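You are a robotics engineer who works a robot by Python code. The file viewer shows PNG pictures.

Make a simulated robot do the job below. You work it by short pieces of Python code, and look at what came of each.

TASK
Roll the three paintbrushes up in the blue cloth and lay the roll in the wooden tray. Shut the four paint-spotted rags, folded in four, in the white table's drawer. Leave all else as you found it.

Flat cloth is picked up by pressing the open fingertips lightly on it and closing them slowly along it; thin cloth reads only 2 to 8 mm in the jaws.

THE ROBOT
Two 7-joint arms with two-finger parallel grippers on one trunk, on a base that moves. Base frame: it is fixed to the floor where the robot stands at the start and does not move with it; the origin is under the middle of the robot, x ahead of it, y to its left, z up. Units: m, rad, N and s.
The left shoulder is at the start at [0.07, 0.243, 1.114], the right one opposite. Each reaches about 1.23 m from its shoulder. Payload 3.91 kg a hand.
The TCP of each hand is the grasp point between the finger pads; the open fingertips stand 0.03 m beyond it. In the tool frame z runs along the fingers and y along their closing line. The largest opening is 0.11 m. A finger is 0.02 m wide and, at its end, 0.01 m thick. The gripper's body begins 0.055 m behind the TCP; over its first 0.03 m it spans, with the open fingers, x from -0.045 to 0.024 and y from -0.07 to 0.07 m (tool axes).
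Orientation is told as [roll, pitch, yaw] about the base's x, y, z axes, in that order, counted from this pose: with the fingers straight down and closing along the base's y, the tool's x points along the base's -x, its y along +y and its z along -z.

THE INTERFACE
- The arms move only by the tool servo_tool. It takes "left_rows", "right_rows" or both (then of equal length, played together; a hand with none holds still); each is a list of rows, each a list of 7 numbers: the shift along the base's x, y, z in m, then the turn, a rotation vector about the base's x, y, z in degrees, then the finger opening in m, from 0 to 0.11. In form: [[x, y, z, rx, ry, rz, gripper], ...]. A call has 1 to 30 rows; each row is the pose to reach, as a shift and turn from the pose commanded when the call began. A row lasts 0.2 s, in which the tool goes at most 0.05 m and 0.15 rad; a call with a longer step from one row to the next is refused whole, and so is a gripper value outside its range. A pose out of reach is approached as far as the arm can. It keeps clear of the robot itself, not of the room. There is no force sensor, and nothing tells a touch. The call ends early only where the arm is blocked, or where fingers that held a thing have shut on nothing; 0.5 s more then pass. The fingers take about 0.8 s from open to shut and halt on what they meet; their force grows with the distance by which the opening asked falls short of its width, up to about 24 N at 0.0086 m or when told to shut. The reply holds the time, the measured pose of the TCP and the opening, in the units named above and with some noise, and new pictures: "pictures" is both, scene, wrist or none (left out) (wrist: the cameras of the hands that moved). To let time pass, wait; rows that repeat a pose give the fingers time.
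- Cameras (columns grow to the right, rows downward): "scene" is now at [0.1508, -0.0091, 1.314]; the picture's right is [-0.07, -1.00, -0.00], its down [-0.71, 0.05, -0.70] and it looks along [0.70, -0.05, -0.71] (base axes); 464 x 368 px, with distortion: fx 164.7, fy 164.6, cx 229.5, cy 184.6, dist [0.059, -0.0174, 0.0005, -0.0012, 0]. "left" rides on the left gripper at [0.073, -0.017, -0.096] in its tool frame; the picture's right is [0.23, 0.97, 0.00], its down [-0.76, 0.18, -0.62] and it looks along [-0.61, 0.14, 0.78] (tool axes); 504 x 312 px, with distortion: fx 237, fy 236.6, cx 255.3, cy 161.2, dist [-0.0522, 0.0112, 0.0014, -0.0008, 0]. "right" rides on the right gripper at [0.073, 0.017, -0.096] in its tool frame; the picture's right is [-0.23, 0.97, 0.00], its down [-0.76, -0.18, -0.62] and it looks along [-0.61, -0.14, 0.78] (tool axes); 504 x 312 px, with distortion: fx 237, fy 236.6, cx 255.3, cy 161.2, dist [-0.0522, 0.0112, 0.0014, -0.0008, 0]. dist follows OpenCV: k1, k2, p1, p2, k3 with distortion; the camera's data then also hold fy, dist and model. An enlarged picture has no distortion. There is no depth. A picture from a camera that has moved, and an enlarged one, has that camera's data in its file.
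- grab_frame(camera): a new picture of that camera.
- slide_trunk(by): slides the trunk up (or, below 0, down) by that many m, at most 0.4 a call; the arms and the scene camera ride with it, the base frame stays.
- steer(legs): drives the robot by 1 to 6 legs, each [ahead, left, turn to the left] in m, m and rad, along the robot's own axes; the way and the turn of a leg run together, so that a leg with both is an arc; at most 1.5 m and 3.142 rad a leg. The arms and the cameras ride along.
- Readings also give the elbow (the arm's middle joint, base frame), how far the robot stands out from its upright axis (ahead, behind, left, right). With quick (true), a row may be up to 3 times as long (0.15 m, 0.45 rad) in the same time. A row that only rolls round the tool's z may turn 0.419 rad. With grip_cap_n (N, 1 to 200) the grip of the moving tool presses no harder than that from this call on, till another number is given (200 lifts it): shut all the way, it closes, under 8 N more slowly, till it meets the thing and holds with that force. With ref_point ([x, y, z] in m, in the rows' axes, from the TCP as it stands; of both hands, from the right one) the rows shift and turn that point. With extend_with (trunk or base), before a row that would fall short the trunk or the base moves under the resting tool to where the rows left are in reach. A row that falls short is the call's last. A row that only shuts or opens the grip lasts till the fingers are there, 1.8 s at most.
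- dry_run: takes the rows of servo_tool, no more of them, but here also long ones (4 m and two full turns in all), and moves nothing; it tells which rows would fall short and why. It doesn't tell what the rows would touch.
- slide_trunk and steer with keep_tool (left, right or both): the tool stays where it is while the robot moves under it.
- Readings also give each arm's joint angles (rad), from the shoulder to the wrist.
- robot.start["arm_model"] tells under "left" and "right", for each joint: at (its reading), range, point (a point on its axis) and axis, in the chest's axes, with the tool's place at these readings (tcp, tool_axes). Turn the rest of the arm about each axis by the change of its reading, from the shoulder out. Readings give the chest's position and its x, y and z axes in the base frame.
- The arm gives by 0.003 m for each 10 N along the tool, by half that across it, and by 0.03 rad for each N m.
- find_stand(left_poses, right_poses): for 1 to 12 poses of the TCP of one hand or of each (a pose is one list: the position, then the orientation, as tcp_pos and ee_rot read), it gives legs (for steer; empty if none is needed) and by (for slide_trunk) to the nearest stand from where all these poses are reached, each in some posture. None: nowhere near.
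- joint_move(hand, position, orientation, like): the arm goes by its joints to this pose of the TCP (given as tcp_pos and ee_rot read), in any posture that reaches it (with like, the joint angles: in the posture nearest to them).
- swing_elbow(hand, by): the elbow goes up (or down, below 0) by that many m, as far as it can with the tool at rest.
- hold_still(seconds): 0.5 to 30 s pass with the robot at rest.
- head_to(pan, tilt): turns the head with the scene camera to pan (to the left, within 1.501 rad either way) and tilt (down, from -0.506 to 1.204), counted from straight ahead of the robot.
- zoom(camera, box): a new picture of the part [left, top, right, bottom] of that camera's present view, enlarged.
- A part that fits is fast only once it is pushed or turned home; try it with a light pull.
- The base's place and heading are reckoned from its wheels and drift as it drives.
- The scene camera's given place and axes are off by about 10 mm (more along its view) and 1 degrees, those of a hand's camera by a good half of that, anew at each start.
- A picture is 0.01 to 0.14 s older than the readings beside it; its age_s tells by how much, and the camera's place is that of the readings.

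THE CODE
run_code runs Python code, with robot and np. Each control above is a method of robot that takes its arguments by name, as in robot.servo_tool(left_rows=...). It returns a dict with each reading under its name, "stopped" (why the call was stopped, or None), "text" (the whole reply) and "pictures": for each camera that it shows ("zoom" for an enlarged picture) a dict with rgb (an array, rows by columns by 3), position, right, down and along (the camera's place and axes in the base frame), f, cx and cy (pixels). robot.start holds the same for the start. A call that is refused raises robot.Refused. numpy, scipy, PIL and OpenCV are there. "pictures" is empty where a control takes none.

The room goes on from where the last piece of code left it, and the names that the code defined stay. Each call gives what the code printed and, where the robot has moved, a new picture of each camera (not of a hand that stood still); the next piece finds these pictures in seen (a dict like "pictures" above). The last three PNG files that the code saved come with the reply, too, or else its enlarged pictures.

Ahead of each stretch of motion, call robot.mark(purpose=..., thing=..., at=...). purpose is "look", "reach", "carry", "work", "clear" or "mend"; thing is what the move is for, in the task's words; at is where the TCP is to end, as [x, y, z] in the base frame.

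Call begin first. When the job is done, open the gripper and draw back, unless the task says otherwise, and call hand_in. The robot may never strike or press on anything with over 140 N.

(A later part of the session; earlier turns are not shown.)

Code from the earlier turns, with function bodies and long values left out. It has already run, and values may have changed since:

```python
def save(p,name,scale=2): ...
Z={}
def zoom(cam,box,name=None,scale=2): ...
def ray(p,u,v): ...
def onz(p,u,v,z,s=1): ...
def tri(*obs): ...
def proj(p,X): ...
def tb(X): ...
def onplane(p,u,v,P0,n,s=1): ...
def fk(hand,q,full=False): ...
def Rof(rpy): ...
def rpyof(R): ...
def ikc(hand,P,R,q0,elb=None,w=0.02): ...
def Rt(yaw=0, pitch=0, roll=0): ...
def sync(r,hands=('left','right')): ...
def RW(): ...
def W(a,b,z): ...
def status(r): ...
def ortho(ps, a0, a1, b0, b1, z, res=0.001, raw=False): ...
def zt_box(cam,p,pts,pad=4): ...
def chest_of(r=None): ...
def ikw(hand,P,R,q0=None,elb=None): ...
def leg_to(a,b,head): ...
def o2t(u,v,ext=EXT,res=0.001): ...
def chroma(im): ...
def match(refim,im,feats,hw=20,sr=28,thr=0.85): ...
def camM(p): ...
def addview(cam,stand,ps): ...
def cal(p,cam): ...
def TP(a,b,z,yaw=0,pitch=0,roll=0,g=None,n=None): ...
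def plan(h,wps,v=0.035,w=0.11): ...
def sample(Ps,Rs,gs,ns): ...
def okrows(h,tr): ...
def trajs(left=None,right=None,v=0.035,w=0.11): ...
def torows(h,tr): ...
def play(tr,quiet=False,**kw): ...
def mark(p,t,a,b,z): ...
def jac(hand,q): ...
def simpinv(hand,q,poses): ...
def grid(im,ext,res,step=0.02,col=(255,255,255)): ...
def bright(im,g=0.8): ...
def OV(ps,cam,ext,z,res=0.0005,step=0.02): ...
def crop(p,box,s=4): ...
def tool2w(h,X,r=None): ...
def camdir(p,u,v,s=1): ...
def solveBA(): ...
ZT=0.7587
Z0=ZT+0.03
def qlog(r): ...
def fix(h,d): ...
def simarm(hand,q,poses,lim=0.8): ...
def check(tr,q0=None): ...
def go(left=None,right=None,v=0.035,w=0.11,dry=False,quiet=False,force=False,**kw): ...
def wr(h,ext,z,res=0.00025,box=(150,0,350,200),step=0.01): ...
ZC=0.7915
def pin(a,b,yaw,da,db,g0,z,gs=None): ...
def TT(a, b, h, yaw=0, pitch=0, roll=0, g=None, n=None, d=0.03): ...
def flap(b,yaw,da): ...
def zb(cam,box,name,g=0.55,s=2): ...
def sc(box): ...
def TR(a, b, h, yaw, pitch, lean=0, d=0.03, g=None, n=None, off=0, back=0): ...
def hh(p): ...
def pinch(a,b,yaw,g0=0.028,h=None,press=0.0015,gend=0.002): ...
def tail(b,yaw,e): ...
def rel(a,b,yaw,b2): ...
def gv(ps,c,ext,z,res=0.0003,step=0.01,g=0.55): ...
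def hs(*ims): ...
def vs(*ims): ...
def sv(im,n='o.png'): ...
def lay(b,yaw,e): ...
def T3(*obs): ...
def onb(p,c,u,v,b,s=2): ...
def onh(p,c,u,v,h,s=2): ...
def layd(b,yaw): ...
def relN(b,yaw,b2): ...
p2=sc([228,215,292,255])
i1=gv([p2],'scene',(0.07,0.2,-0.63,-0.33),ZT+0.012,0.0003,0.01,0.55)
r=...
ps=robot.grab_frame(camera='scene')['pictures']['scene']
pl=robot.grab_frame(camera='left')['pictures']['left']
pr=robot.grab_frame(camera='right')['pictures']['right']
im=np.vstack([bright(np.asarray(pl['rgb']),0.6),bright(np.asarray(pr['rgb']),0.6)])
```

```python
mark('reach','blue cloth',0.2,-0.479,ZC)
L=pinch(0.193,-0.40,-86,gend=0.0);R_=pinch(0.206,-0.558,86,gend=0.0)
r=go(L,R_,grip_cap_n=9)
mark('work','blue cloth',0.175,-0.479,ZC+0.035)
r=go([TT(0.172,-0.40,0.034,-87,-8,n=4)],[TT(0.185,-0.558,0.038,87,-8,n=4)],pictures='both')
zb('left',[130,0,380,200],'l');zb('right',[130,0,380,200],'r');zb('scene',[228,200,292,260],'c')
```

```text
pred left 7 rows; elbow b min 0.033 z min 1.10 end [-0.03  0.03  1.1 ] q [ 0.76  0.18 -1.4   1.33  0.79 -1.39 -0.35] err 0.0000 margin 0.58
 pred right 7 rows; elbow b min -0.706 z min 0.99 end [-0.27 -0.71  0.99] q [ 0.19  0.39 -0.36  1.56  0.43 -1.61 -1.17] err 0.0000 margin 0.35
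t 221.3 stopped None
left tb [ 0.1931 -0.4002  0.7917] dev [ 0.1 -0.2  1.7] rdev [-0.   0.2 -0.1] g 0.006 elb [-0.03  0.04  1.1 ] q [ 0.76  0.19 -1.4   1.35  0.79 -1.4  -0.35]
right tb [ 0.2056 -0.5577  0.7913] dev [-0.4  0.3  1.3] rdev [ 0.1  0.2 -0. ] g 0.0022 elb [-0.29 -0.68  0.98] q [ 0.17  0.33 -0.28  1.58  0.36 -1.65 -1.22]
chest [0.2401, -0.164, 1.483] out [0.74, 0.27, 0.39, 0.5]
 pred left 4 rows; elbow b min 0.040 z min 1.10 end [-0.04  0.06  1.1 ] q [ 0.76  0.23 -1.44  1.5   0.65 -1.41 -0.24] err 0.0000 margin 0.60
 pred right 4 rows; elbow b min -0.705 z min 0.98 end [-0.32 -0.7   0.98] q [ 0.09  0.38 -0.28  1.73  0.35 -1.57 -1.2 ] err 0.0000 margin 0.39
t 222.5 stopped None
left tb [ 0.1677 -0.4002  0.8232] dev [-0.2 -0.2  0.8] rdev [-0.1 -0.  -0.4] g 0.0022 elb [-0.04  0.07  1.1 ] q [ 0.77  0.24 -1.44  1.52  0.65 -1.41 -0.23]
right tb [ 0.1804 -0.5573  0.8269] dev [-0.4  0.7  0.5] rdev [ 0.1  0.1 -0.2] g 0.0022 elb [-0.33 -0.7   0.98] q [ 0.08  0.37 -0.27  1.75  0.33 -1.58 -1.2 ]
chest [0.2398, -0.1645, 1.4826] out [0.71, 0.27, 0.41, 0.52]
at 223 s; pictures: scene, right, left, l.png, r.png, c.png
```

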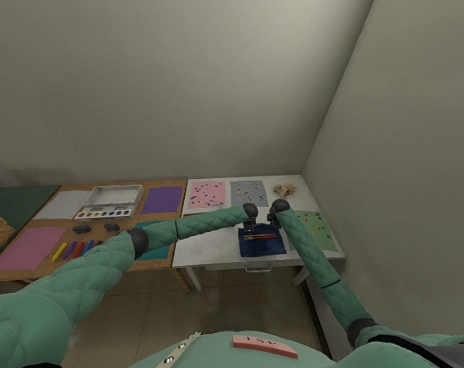

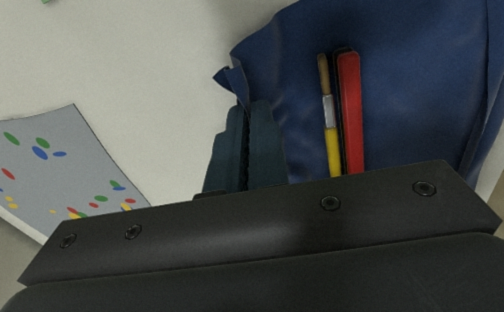

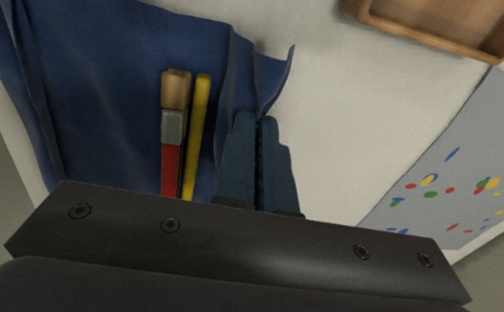

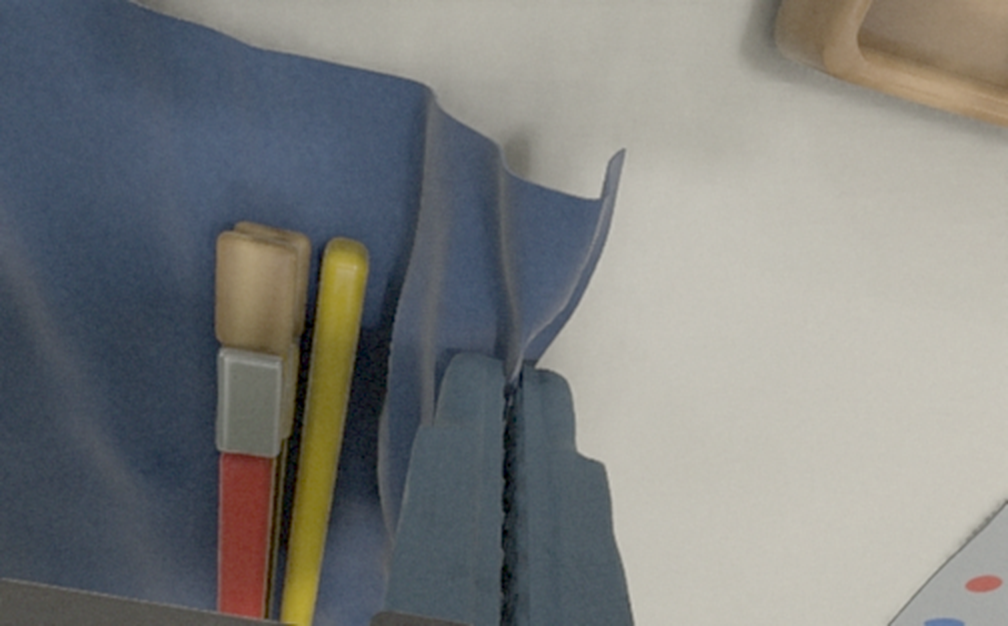

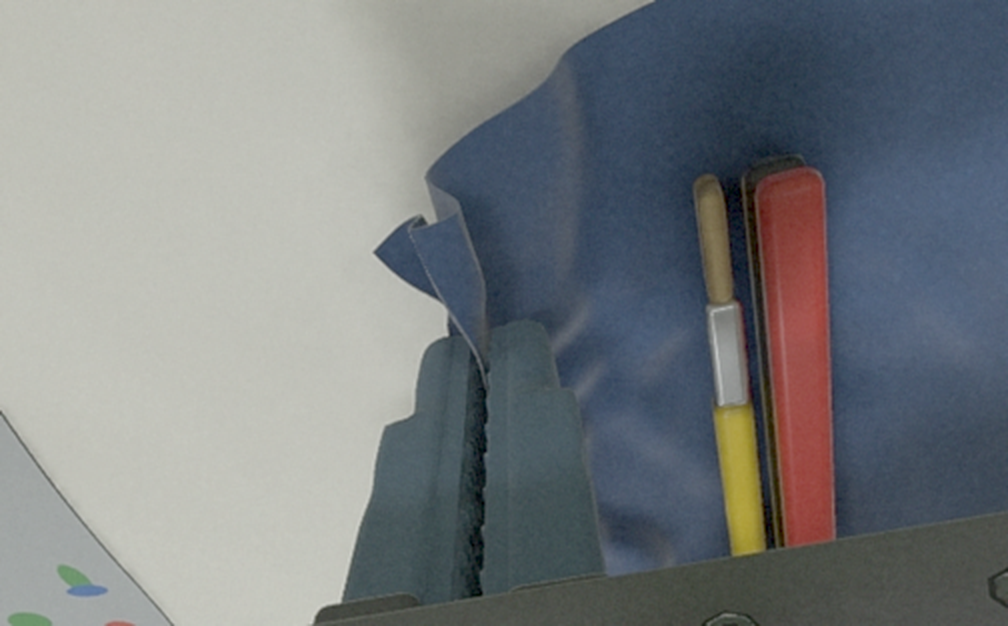

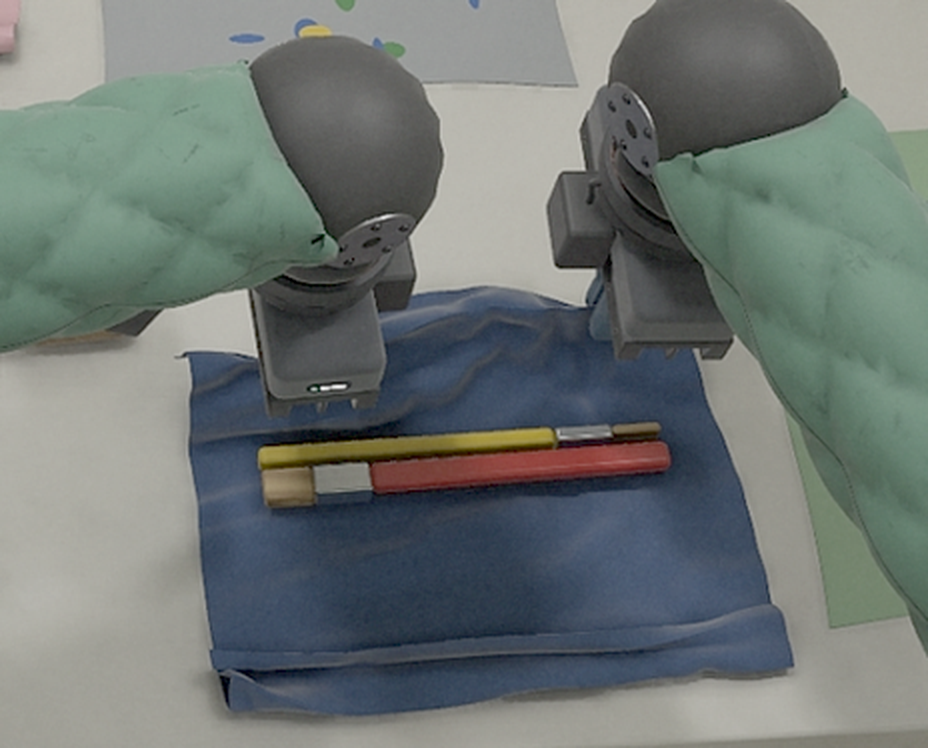

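```python
c,l,r_=Z['c'],Z['l'],Z['r']
np.set_printoptions(precision=4,suppress=True)
print('yellow left end',T3((c,'scene',261,455),(l,'left',347,245)))
print('red left tip',T3((c,'scene',264,485),(l,'left',257,235)))
print('red right',T3((c,'scene',669,452),(r_,'right',792,172)))
print('yellow right',T3((c,'scene',659,428),(r_,'right',706,178)))
print('left far corner',T3((c,'scene',177,357),(l,'left',624,150)))
print('left far corner fold',T3((c,'scene',188,353),(l,'left',600,200)))
print('left ridge',T3((c,'scene',191,440),(l,'left',432,90)))
for uv in [(432,90),(500,147),(505,175),(600,200)]:
    print(uv,[onh(l,'left',*uv,h)[:2] for h in (0.003,0.012,0.02)])
for uv in [(575,50),(555,70),(428,178),(436,220),(376,252)]:
    print(uv,[onh(r_,'right',*uv,h)[:2] for h in (0.003,0.012,0.02,0.03)])
```

```text
yellow left end (array([ 0.1383, -0.3857,  0.0082]), [0.001, 0.001])
red left tip (array([ 0.121 , -0.3852,  0.0137]), [0.0005, 0.0005])
red right (array([ 0.1238, -0.5747,  0.0186]), [0.0001, 0.0001])
yellow right (array([ 0.1388, -0.5752,  0.0125]), [0.0003, 0.0003])
left far corner (array([ 0.1807, -0.35  ,  0.029 ]), [0.0001, 0.0001])
left far corner fold (array([ 0.1739, -0.3546,  0.0447]), [0.0004, 0.0004])
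left ridge (array([ 0.149 , -0.3538,  0.0068]), [0.0007, 0.0007])
(432, 90) [array([ 0.1492, -0.3538]), array([ 0.1484, -0.3523]), array([ 0.1477, -0.3509])]
(500, 147) [array([ 0.1646, -0.3601]), array([ 0.1629, -0.3583]), array([ 0.1614, -0.3566])]
(505, 175) [array([ 0.167, -0.365]), array([ 0.1652, -0.3628]), array([ 0.1636, -0.3609])]
(600, 200) [array([ 0.1883, -0.3648]), array([ 0.1853, -0.3627]), array([ 0.1826, -0.3608])]
(575, 50) [array([ 0.1594, -0.6016]), array([ 0.1586, -0.6028]), array([ 0.1579, -0.6038]), array([ 0.157 , -0.6051])]
(555, 70) [array([ 0.1638, -0.5994]), array([ 0.1628, -0.6007]), array([ 0.1619, -0.6018]), array([ 0.1607, -0.6032])]
(428, 178) [array([ 0.1953, -0.5868]), array([ 0.1925, -0.5888]), array([ 0.19  , -0.5906]), array([ 0.1869, -0.5928])]
(436, 220) [array([ 0.1967, -0.5779]), array([ 0.1938, -0.5804]), array([ 0.1912, -0.5826]), array([ 0.188 , -0.5854])]
(376, 252) [array([ 0.2132, -0.5743]), array([ 0.2094, -0.577 ]), array([ 0.206 , -0.5794]), array([ 0.2018, -0.5824])]
at 223 s; pictures: none, as the robot has not moved
```

```python
mark('work','blue cloth',0.08,-0.479,ZT+0.045)
L=[TT(0.146,-0.40,0.049,-89,-20,n=3),TT(0.119,-0.40,0.041,-90,-34,n=3),TT(0.105,-0.40,0.026,-90,-45,n=3)]
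R_=[TT(0.148,-0.558,0.060,89,-20,n=3),TT(0.113,-0.558,0.047,90,-34,n=3),TT(0.098,-0.558,0.024,90,-45,n=3)]
r=go(L,R_,pictures='both')
zb('left',[130,0,380,200],'l');zb('right',[130,0,380,200],'r');zb('scene',[228,200,292,260],'c')
```

```text
pred left 9 rows; elbow b min 0.069 z min 1.07 end [-0.08  0.08  1.07] q [ 0.68  0.28 -1.69  1.69 -0.14 -1.43  0.14] err 0.0000 margin 0.58
 pred right 9 rows; elbow b min -0.726 z min 0.98 end [-0.53 -0.71  0.99] q [-0.33  0.37 -0.21  1.95 -0.04 -0.8  -1.12] err 0.0000 margin 0.48
t 224.8 stopped None
left tb [ 0.0832 -0.3998  0.8066] dev [-0.6  0.2  0.7] rdev [-0.1  0.2 -0.3] g 0.0024 elb [-0.08  0.09  1.07] q [ 0.68  0.28 -1.69  1.7  -0.14 -1.42  0.13]
right tb [ 0.0765 -0.5581  0.8041] dev [-0.3 -0.1  0.2] rdev [0.1 0.2 0.1] g 0.0024 elb [-0.54 -0.7   0.99] q [-0.33  0.37 -0.2   1.96 -0.04 -0.8  -1.12]
chest [0.2361, -0.1658, 1.4831] out [0.59, 0.27, 0.43, 0.52]
at 225 s; pictures: scene, right, left, l.png, r.png, c.png
```

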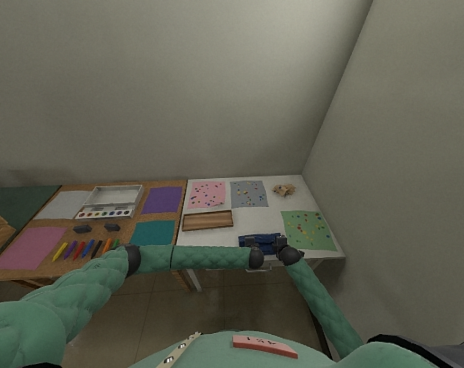

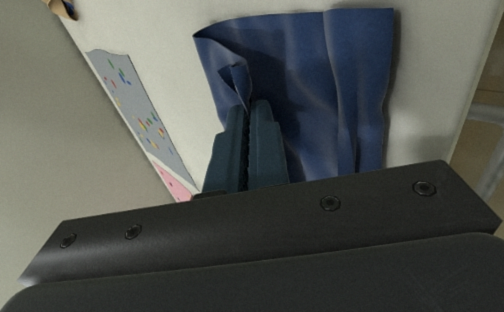

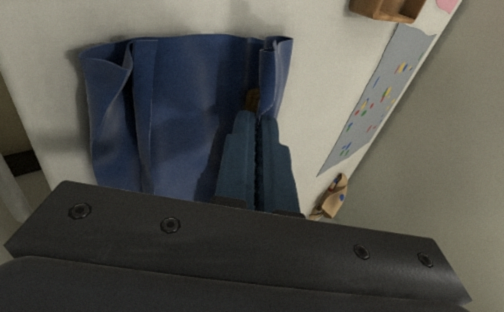

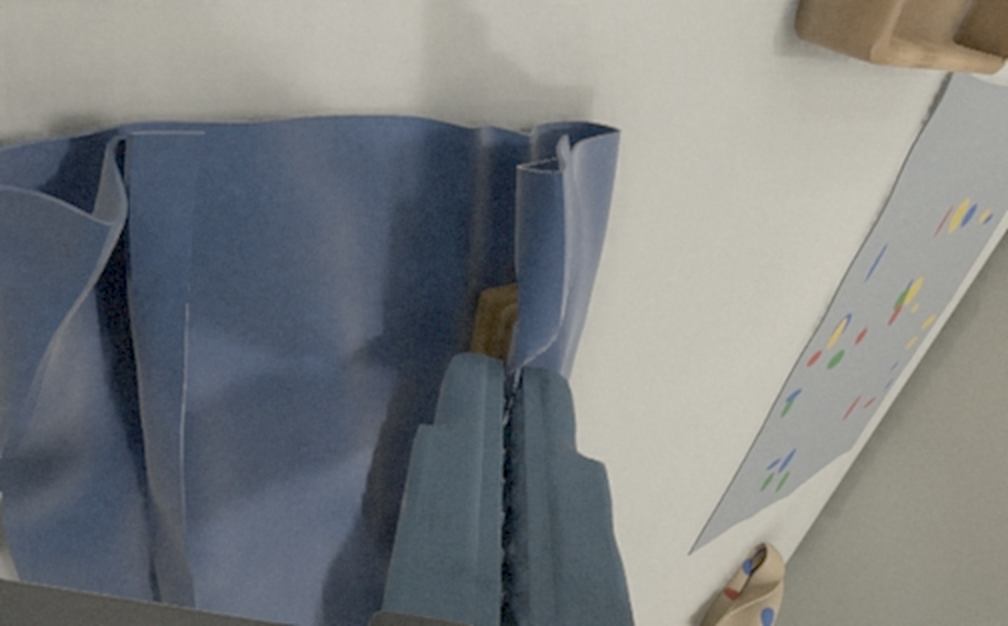

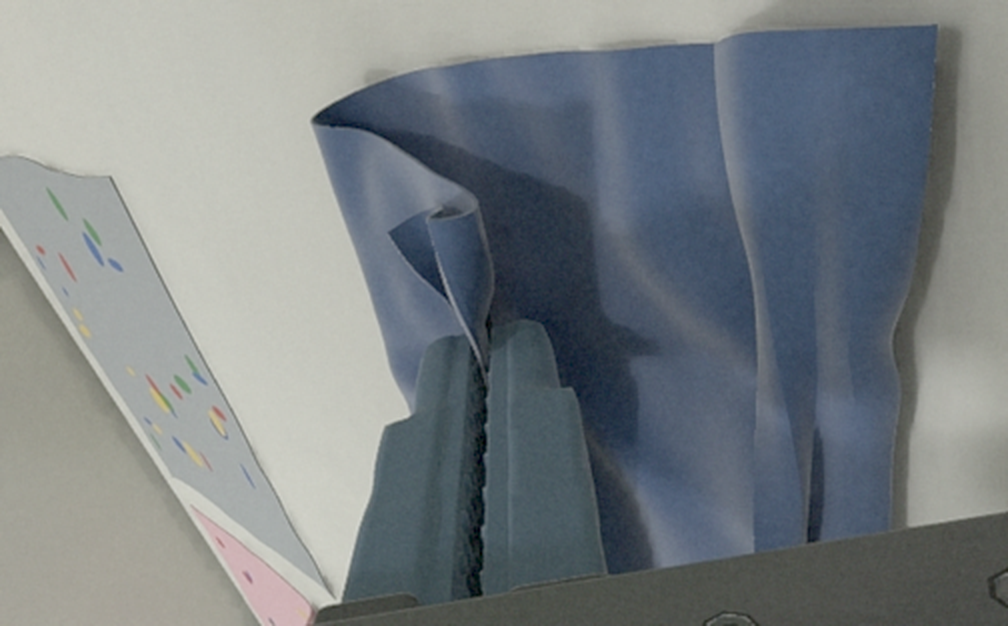

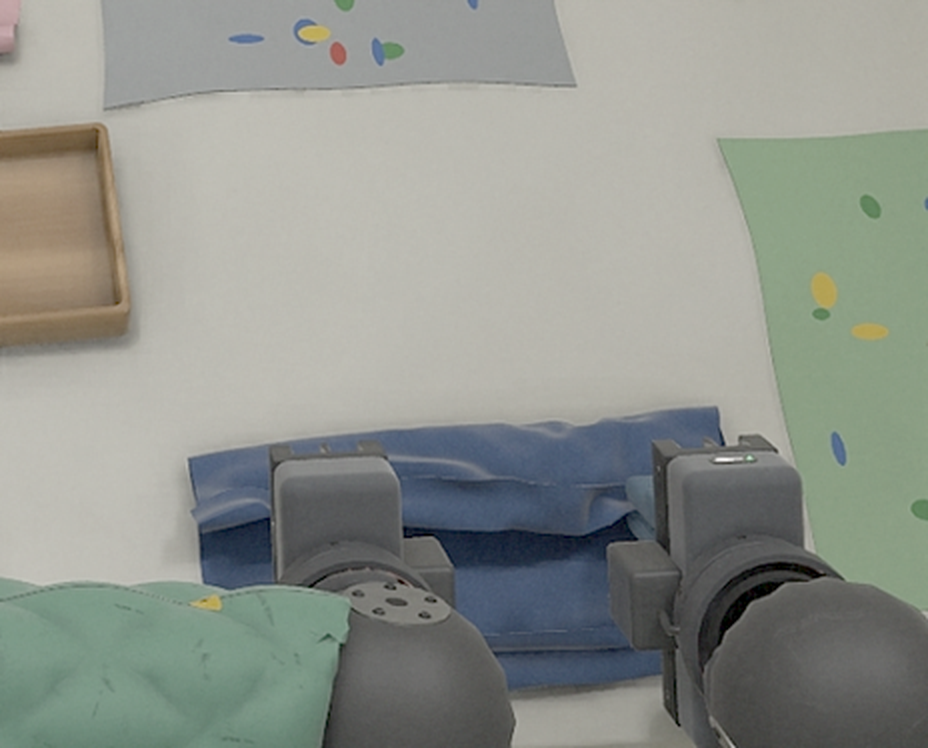

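```python
c,l,r_=Z['c'],Z['l'],Z['r']
print('left fold',T3((c,'scene',189,458),(l,'left',618,129)))
print('left V',T3((c,'scene',198,528),(l,'left',519,168)))
print('left corner',T3((c,'scene',192,511),(l,'left',566,137)))
print('right fold',T3((c,'scene',717,407),(r_,'right',314,122)))
for uv in [(480,290),(475,355),(515,287)]:
    print(uv,[onh(l,'left',*uv,h)[:2] for h in (0.003,0.012,0.02)])
print('near hem L')
for uv in [(205,132),(188,305),(183,450),(193,600),(133,132),(128,280),(158,600)]:
    print(uv,[onh(l,'left',*uv,h)[:2] for h in (0.003,0.012,0.02)])
print('near hem R')
for uv in [(716,42),(757,300),(754,540),(806,540),(936,26),(893,340),(892,520)]:
    print(uv,[onh(r_,'right',*uv,h)[:2] for h in (0.003,0.012,0.02)])
zb('left',[50,0,250,200],'l2');zb('right',[260,0,460,200],'r2')
```

```text
left fold (array([ 0.1363, -0.3519,  0.0128]), [0.0006, 0.0006])
left V (array([ 0.0949, -0.3532,  0.0265]), [0.0009, 0.0009])
left corner (array([ 0.1036, -0.3498,  0.0265]), [0.0006, 0.0006])
right fold (array([ 0.144 , -0.6034,  0.0174]), [0.0008, 0.0008])
(480, 290) [array([ 0.1173, -0.3877]), array([ 0.1075, -0.3824]), array([ 0.0987, -0.3777])]
(475, 355) [array([ 0.1205, -0.4045]), array([ 0.1104, -0.3977]), array([ 0.1013, -0.3917])]
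(515, 287) [array([ 0.1288, -0.3884]), array([ 0.118, -0.383]), array([ 0.1083, -0.3782])]
near hem L
(205, 132) [array([ 0.0555, -0.357 ]), array([ 0.051 , -0.3543]), array([ 0.047, -0.352])]
(188, 305) [array([ 0.052 , -0.3822]), array([ 0.0478, -0.3774]), array([ 0.0441, -0.3731])]
(183, 450) [array([ 0.0498, -0.4097]), array([ 0.0458, -0.4025]), array([ 0.0423, -0.396 ])]
(193, 600) [array([ 0.0501, -0.4492]), array([ 0.0461, -0.4385]), array([ 0.0425, -0.429 ])]
(133, 132) [array([ 0.0458, -0.3572]), array([ 0.0422, -0.3546]), array([ 0.0389, -0.3522])]
(128, 280) [array([ 0.0433, -0.3771]), array([ 0.0399, -0.3727]), array([ 0.0369, -0.3688])]
(158, 600) [array([ 0.043 , -0.4451]), array([ 0.0396, -0.4348]), array([ 0.0366, -0.4256])]
near hem R
(716, 42) [array([ 0.057 , -0.6062]), array([ 0.0513, -0.6078]), array([ 0.0463, -0.6093])]
(757, 300) [array([ 0.0512, -0.5692]), array([ 0.046 , -0.5741]), array([ 0.0415, -0.5785])]
(754, 540) [array([ 0.0523, -0.5148]), array([ 0.0471, -0.5246]), array([ 0.0424, -0.5333])]
(806, 540) [array([ 0.0412, -0.5201]), array([ 0.0369, -0.5294]), array([ 0.0331, -0.5377])]
(936, 26) [array([ 0.029 , -0.6052]), array([ 0.0258, -0.6069]), array([ 0.023 , -0.6085])]
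(893, 340) [array([ 0.0296, -0.5659]), array([ 0.0263, -0.5711]), array([ 0.0235, -0.5757])]
(892, 520) [array([ 0.0262, -0.532 ]), array([ 0.0233, -0.5402]), array([ 0.0207, -0.5476])]
at 225 s; pictures: l2.png, r2.png
```

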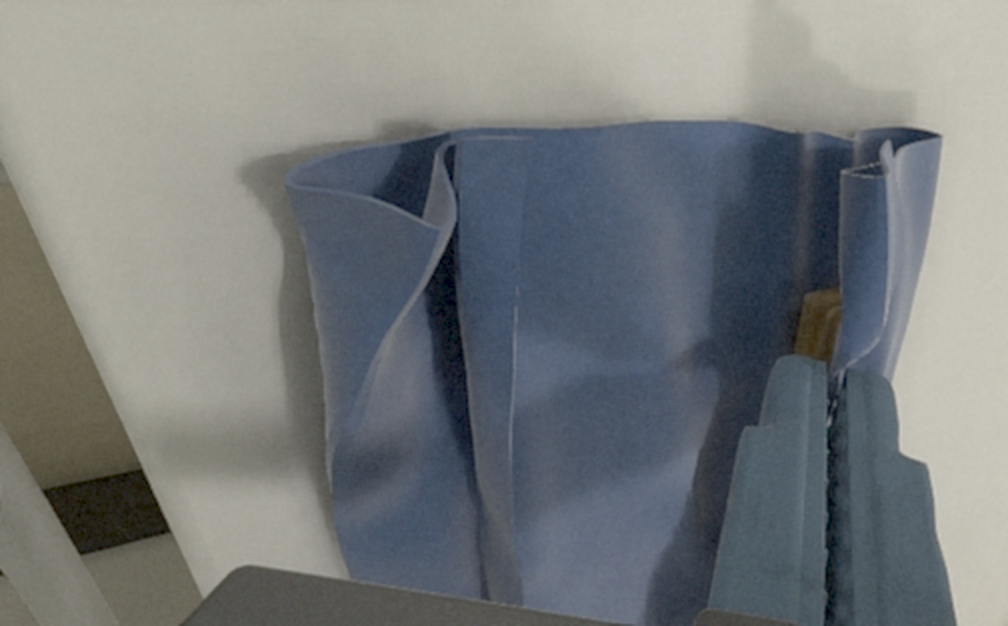

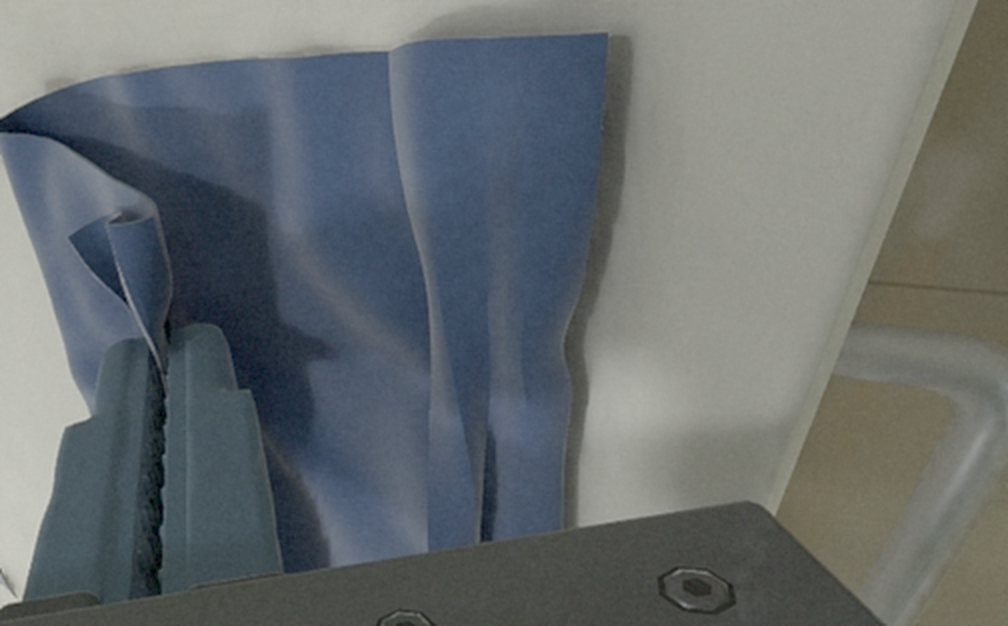

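```python
mark('work','blue cloth',0.072,-0.479,ZT+0.04)
L=[TT(0.096,-0.40,0.019,-90,-45,n=2)];R_=[TT(0.090,-0.558,0.018,90,-45,n=2)]
r=go(L,R_,quiet=True)
mark('reach','blue cloth',0.043,-0.479,ZT+0.07)
L=[TT(0.096,-0.40,0.020,-90,-45,g=0.014,n=1),TT(0.078,-0.40,0.032,-90,-40,g=0.018,n=3),TT(0.043,-0.405,0.04,-90,-6,g=0.02,n=6)]
R_=[TT(0.090,-0.558,0.019,90,-45,g=0.014,n=1),TT(0.072,-0.558,0.031,90,-40,g=0.018,n=3),TT(0.043,-0.553,0.04,90,-6,g=0.02,n=6)]
r=go(L,R_,pictures='both')
zb('left',[130,0,380,200],'l');zb('right',[130,0,380,200],'r');zb('scene',[228,200,292,260],'c')
```

```text
pred left 2 rows; elbow b min 0.082 z min 1.06 end [-0.08  0.08  1.06] q [ 0.67  0.27 -1.7   1.68 -0.15 -1.42  0.14] err 0.0000 margin 0.59
 pred right 2 rows; elbow b min -0.703 z min 0.99 end [-0.54 -0.7   0.99] q [-0.34  0.37 -0.2   1.94 -0.05 -0.78 -1.12] err 0.0000 margin 0.57
 pred left 10 rows; elbow b min 0.083 z min 1.06 end [-0.07  0.08  1.07] q [ 0.68  0.28 -1.5   1.72  0.59 -1.5  -0.14] err 0.0000 margin 0.51
 pred right 10 rows; elbow b min -0.736 z min 0.99 end [-0.45 -0.73  0.99] q [-0.15  0.43 -0.26  1.98  0.33 -1.6  -1.18] err 0.0000 margin 0.41
t 228.5 stopped None
left tb [ 0.04   -0.4046  0.8286] dev [0.1 0.4 0.1] rdev [ 0.1  0.3 -0.3] g 0.0184 elb [-0.08  0.09  1.07] q [ 0.68  0.28 -1.5   1.74  0.59 -1.52 -0.13]
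right tb [ 0.04   -0.5528  0.829 ] dev [0.1 0.2 0.5] rdev [0.1 0.1 0.1] g 0.0184 elb [-0.45 -0.73  0.99] q [-0.17  0.43 -0.25  2.    0.33 -1.61 -1.18]
chest [0.2388, -0.1647, 1.4825] out [0.57, 0.27, 0.42, 0.55]
at 229 s; pictures: scene, right, left, l.png, r.png, c.png
```

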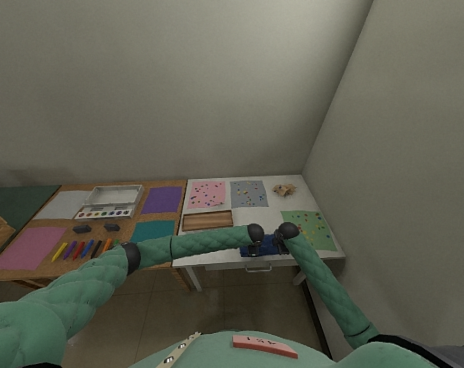

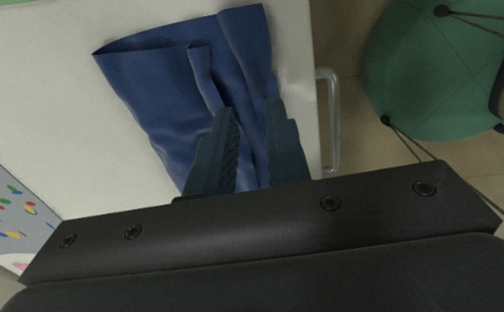

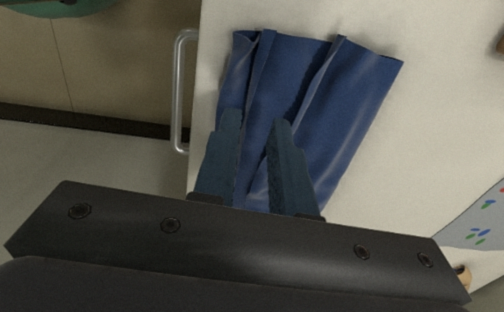

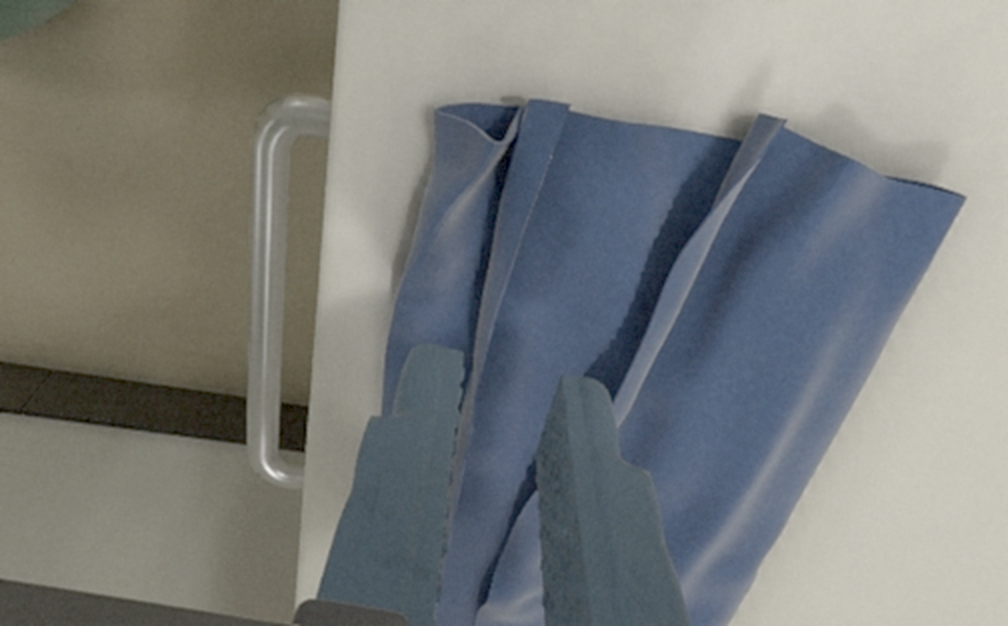

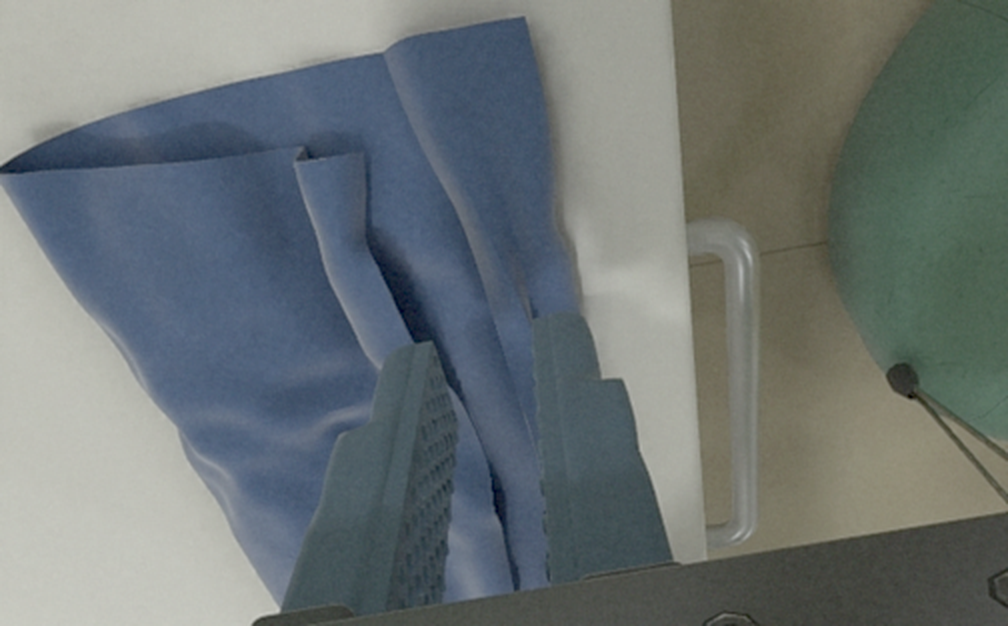

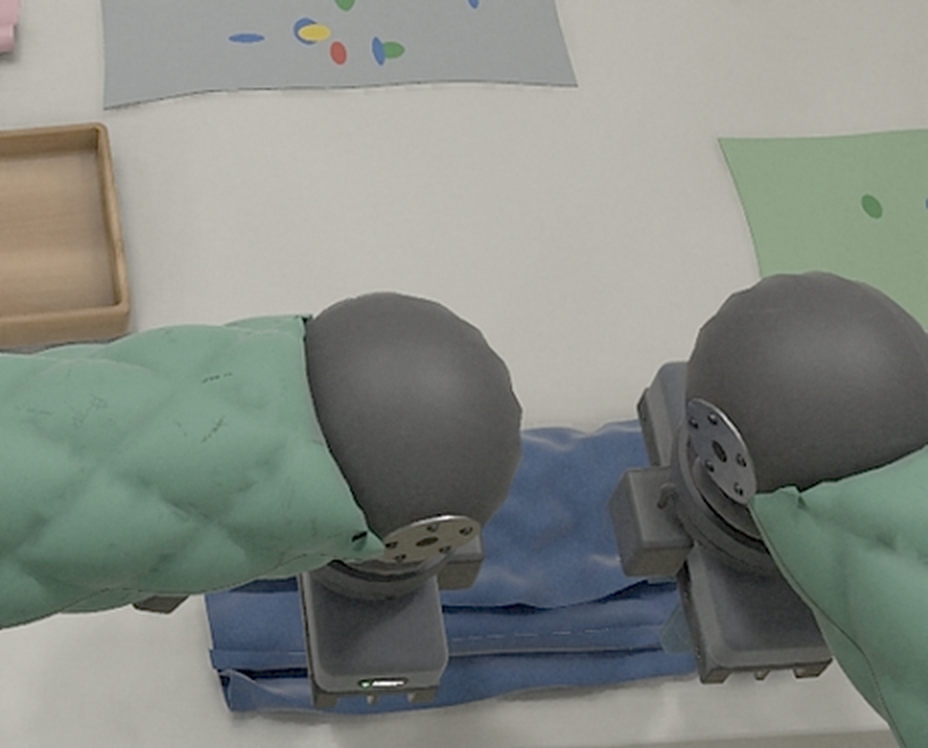

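```python
c,l,r_=Z['c'],Z['l'],Z['r']
print('handle left corner',T3((l,'left',283,128),(r_,'right',741,530)))
print('handle right corner',T3((l,'left',268,466),(r_,'right',735,238)))
print('L hem edge corner',T3((c,'scene',209,650),(l,'left',570,104)))
print('L hem ridge',T3((c,'scene',212,667),(l,'left',528,100)))
print('L near fold',T3((c,'scene',228,710),(l,'left',436,108)))
pl=robot.grab_frame(camera='left')['pictures']['left'];pr=robot.grab_frame(camera='right')['pictures']['right']
ext=(-0.01,0.16,-0.62,-0.34)
sv(vs([gv([pl,l],'left',ext,ZT+0.008,0.0003),gv([pr,r_],'right',ext,ZT+0.008,0.0003)]),'o.png')
sv(gv([c],'scene',ext,ZT+0.008,0.0003),'o2.png')
HL=(l,r_)
```

```text
handle left corner (array([-0.0193, -0.3907, -0.0808]), [0.0012, 0.0012])
handle right corner (array([-0.0207, -0.5223, -0.0838]), [0.0009, 0.0009])
L hem edge corner (array([ 0.0473, -0.3532,  0.0103]), [0.0002, 0.0002])
L hem ridge (array([ 0.0385, -0.3537,  0.0137]), [0.0003, 0.0003])
L near fold (array([ 0.022 , -0.3593,  0.0082]), [0.0006, 0.0006])
Traceback (most recent call last):
  File "code92", line 9, in <module>
    sv(vs([gv([pl,l],'left',ext,ZT+0.008,0.0003),gv([pr,r_],'right',ext,ZT+0.008,0.0003)]),'o.png')
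       ~~^^^^^^^^^^^^^^^^^^^^^^^^^^^^^^^^^^^^^^^^^^^^^^^^^^^^^^^^^^^^^^^^^^^^^^^^^^^^^^^^^
  File "code45", line 12, in vs
    Wd=max(i.shape[1] for i in ims);return np.vstack([np.pad(i,((0,0),(0,Wd-i.shape[1]),(0,0))) for i in ims])
  File "code45", line 12, in <genexpr>
    Wd=max(i.shape[1] for i in ims);return np.vstack([np.pad(i,((0,0),(0,Wd-i.shape[1]),(0,0))) for i in ims])
           ^^^^^^^
AttributeError: 'list' object has no attribute 'shape'
at 229 s; pictures: none, as the robot has not moved
```

```python
sv(vs(gv([pl,l],'left',ext,ZT+0.008,0.0003),gv([pr,r_],'right',ext,ZT+0.008,0.0003)),'o.png')
sv(gv([c],'scene',ext,ZT+0.008,0.0003),'o2.png')
HL=(l,r_)
```

```text
at 229 s; pictures: o.png, o2.png
```

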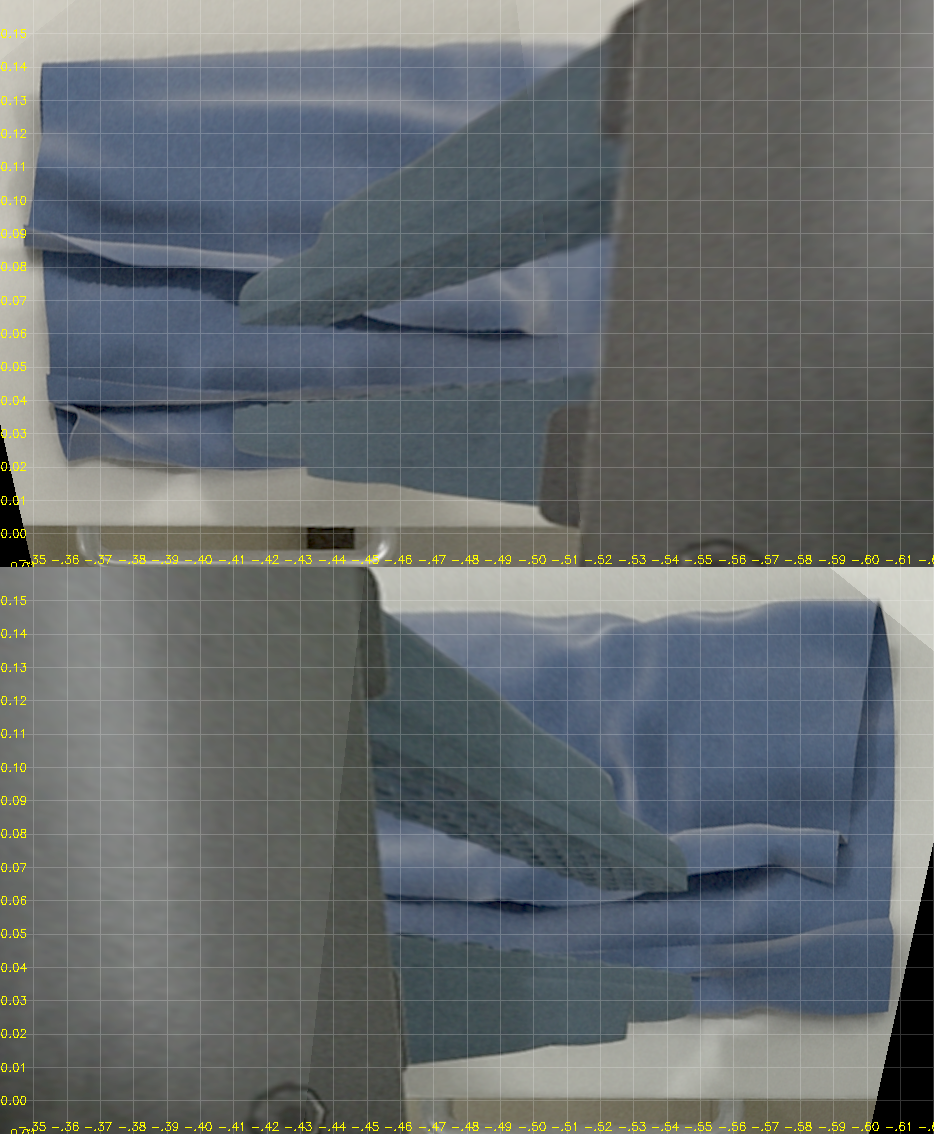

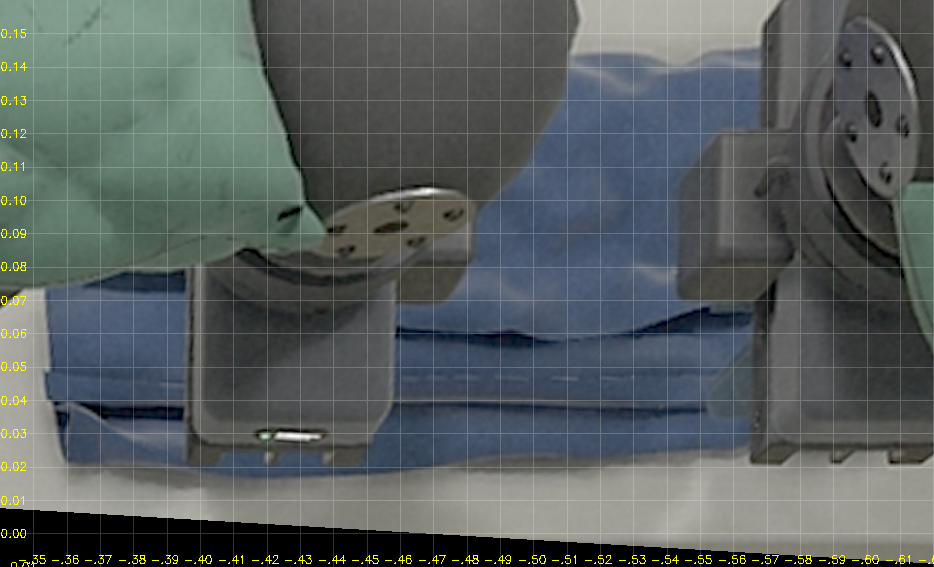

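```python
mark('reach','blue cloth',0.041,-0.479,ZC+0.002)
def hem(a,b,yaw,h=0.0042,g0=0.02):
    return [TT(a,b,0.012,yaw,g=g0,n=3),TT(a,b,h,yaw,n=2),TT(a,b,h,yaw,g=0.01,n=1),TT(a,b,h,yaw,g=0.0,n=1)]
r=go(hem(0.041,-0.405,-90),hem(0.042,-0.553,90),grip_cap_n=9)
mark('work','blue cloth',0.06,-0.479,ZT+0.095)
r=go([TT(0.040,-0.405,0.030,-90,0,n=3),TT(0.058,-0.405,0.062,-90,5,n=3)],[TT(0.041,-0.553,0.030,90,0,n=3),TT(0.060,-0.553,0.062,90,5,n=3)],pictures='both')
zb('left',[130,0,380,200],'l');zb('right',[130,0,380,200],'r');zb('scene',[228,200,292,260],'c')
```

```text
pred left 7 rows; elbow b min 0.074 z min 1.06 end [-0.08  0.07  1.06] q [ 0.66  0.26 -1.48  1.63  0.68 -1.47 -0.2 ] err 0.0000 margin 0.51
 pred right 7 rows; elbow b min -0.747 z min 0.99 end [-0.42 -0.75  0.99] q [-0.1   0.47 -0.33  1.89  0.4  -1.62 -1.14] err 0.0000 margin 0.36
t 236.1 stopped None
left tb [ 0.0402 -0.4048  0.7931] dev [-0.8  0.2  0.2] rdev [ 0.   0.  -0.3] g 0.0018 elb [-0.08  0.08  1.06] q [ 0.65  0.26 -1.48  1.64  0.67 -1.47 -0.2 ]
right tb [ 0.0418 -0.5529  0.7936] dev [-0.2  0.1  0.7] rdev [0.2 0.1 0.1] g 0.005 elb [-0.43 -0.73  0.98] q [-0.13  0.42 -0.27  1.9   0.36 -1.64 -1.19]
chest [0.2381, -0.1651, 1.4825] out [0.58, 0.27, 0.42, 0.54]
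 pred left 6 rows; elbow b min 0.075 z min 1.06 end [-0.06  0.07  1.08] q [ 0.7   0.26 -1.41  1.66  0.82 -1.57 -0.23] err 0.0000 margin 0.44
 pred right 6 rows; elbow b min -0.779 z min 0.99 end [-0.37 -0.78  1.01] q [ 0.01  0.54 -0.38  1.92  0.54 -1.77 -1.06] err 0.0000 margin 0.24
t 237.8 stopped None
left tb [ 0.0612 -0.4048  0.8512] dev [0.6 0.2 0.6] rdev [ 0.   0.2 -0.3] g 0.0018 elb [-0.06  0.08  1.08] q [ 0.7   0.26 -1.42  1.68  0.82 -1.57 -0.22]
right tb [ 0.0624 -0.5529  0.8509] dev [-0.2  0.1  0.3] rdev [-0.   0.2  0.1] g 0.005 elb [-0.39 -0.72  0.98] q [-0.05  0.42 -0.26  1.94  0.43 -1.84 -1.18]
chest [0.2396, -0.1645, 1.483] out [0.61, 0.27, 0.42, 0.54]
at 238 s; pictures: scene, right, left, l.png, r.png, c.png
```

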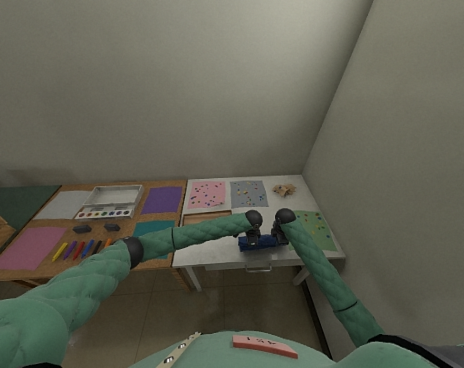

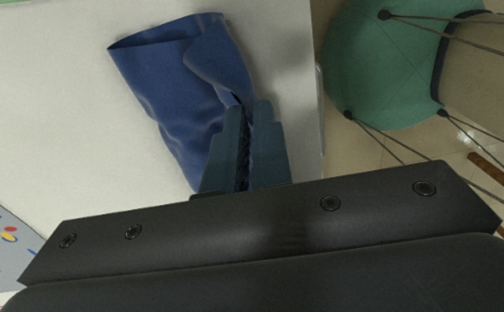

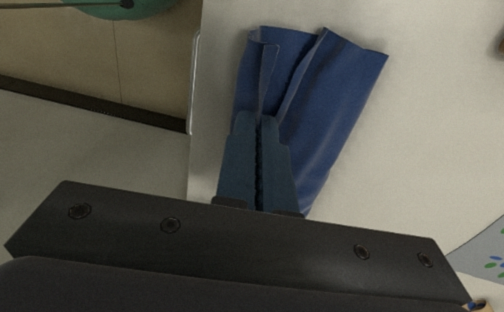

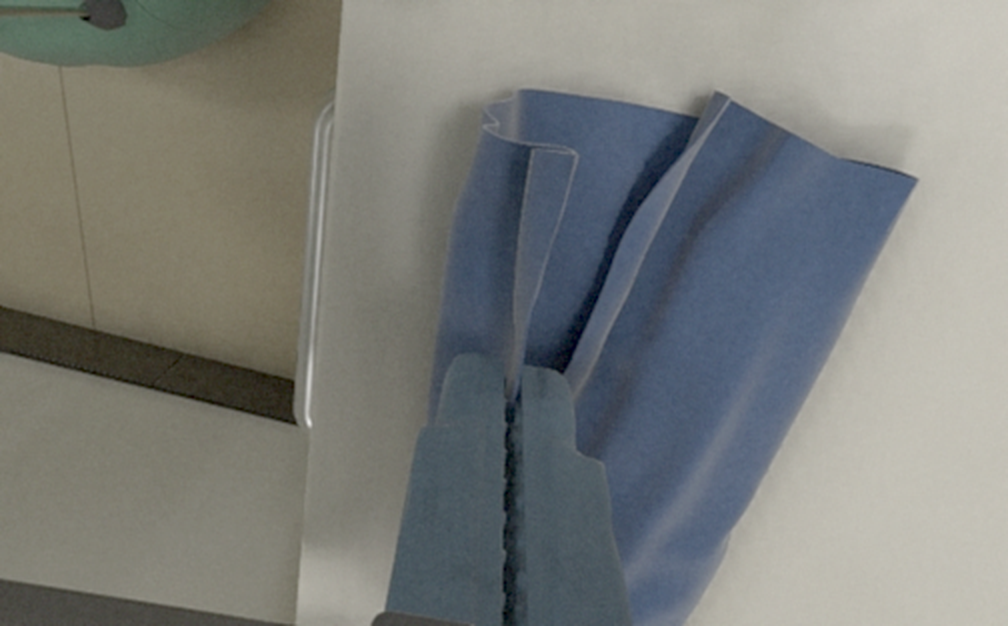

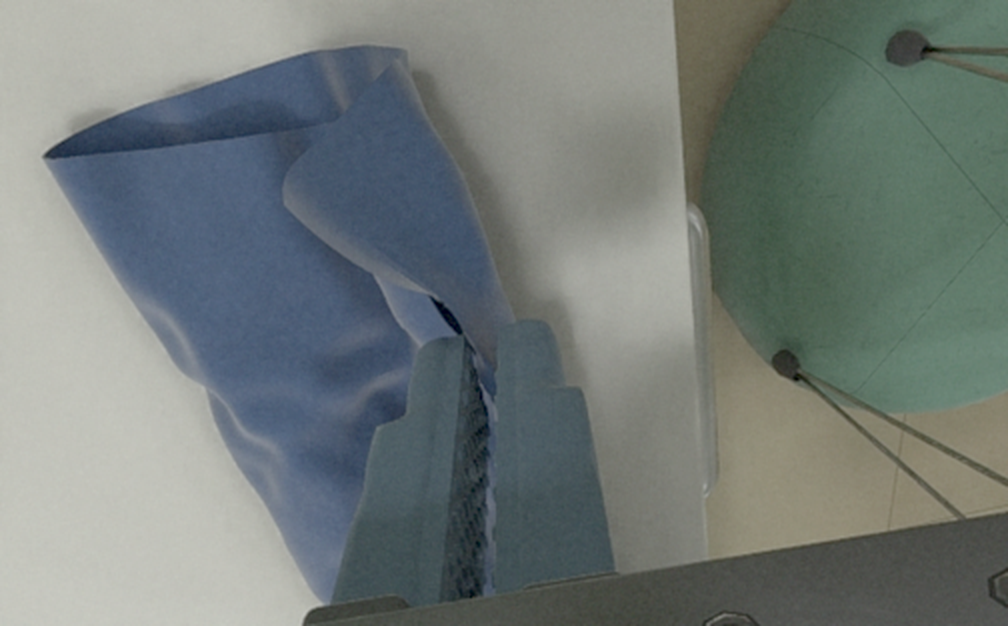

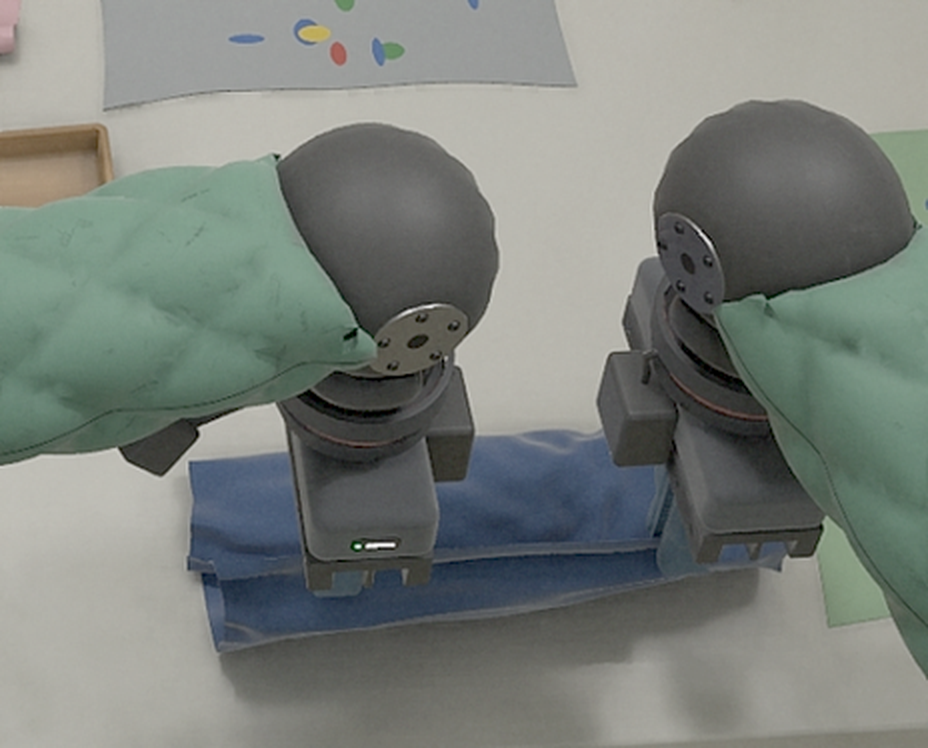

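```python
mark('work','blue cloth',0.19,-0.479,ZT+0.06)
L=[TT(0.088,-0.405,0.092,-90,5,n=3),TT(0.128,-0.405,0.094,-90,10,n=3),TT(0.165,-0.405,0.068,-90,16,n=3),TT(0.181,-0.405,0.036,-90,22,n=3)]
R_=[TT(0.092,-0.553,0.092,90,5,n=3),TT(0.132,-0.553,0.094,90,10,n=3),TT(0.170,-0.553,0.068,90,16,n=3),TT(0.186,-0.553,0.036,90,22,n=3)]
r=go(L,R_,dry=True)
```

```text
pred left 12 rows; elbow b min -0.002 z min 1.09 end [-0.01 -0.    1.11] q [ 0.8   0.12 -1.33  1.17  1.15 -1.59 -0.57] err 0.0000 margin 0.41
 pred right 12 rows; elbow b min -0.779 z min 0.99 end [-0.17 -0.78  1.07] q [ 0.45  0.55 -0.72  1.44  0.89 -1.82 -1.04] err 0.0000 margin 0.14
12 rows every row is in reach
at 238 s; pictures: scene
```

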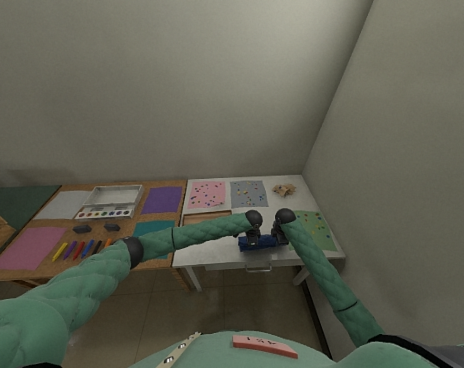

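```python
r=go(L,R_,pictures='both')
zb('left',[90,0,340,200],'l');zb('right',[170,0,420,200],'r');zb('scene',[228,200,292,260],'c')
```

```text
pred left 12 rows; elbow b min -0.002 z min 1.09 end [-0.01 -0.    1.11] q [ 0.8   0.12 -1.33  1.17  1.15 -1.59 -0.57] err 0.0000 margin 0.41
 pred right 12 rows; elbow b min -0.779 z min 0.99 end [-0.17 -0.78  1.07] q [ 0.45  0.55 -0.72  1.44  0.89 -1.82 -1.04] err 0.0000 margin 0.14
t 240.9 stopped None
left tb [ 0.1921 -0.4054  0.8228] dev [-0.2 -0.4  0.3] rdev [ 0.1 -0.1 -0.3] g 0.0018 elb [-0.02  0.    1.11] q [ 0.79  0.13 -1.31  1.21  1.12 -1.61 -0.56]
right tb [ 0.1968 -0.552   0.823 ] dev [-0.4  1.   0.5] rdev [ 0.1 -0.1  0. ] g 0.005 elb [-0.19 -0.77  1.05] q [ 0.4   0.52 -0.64  1.48  0.83 -1.86 -1.05]
chest [0.2432, -0.1641, 1.4828] out [0.81, 0.27, 0.36, 0.6]
at 241 s; pictures: scene, right, left, l.png, r.png, c.png
```

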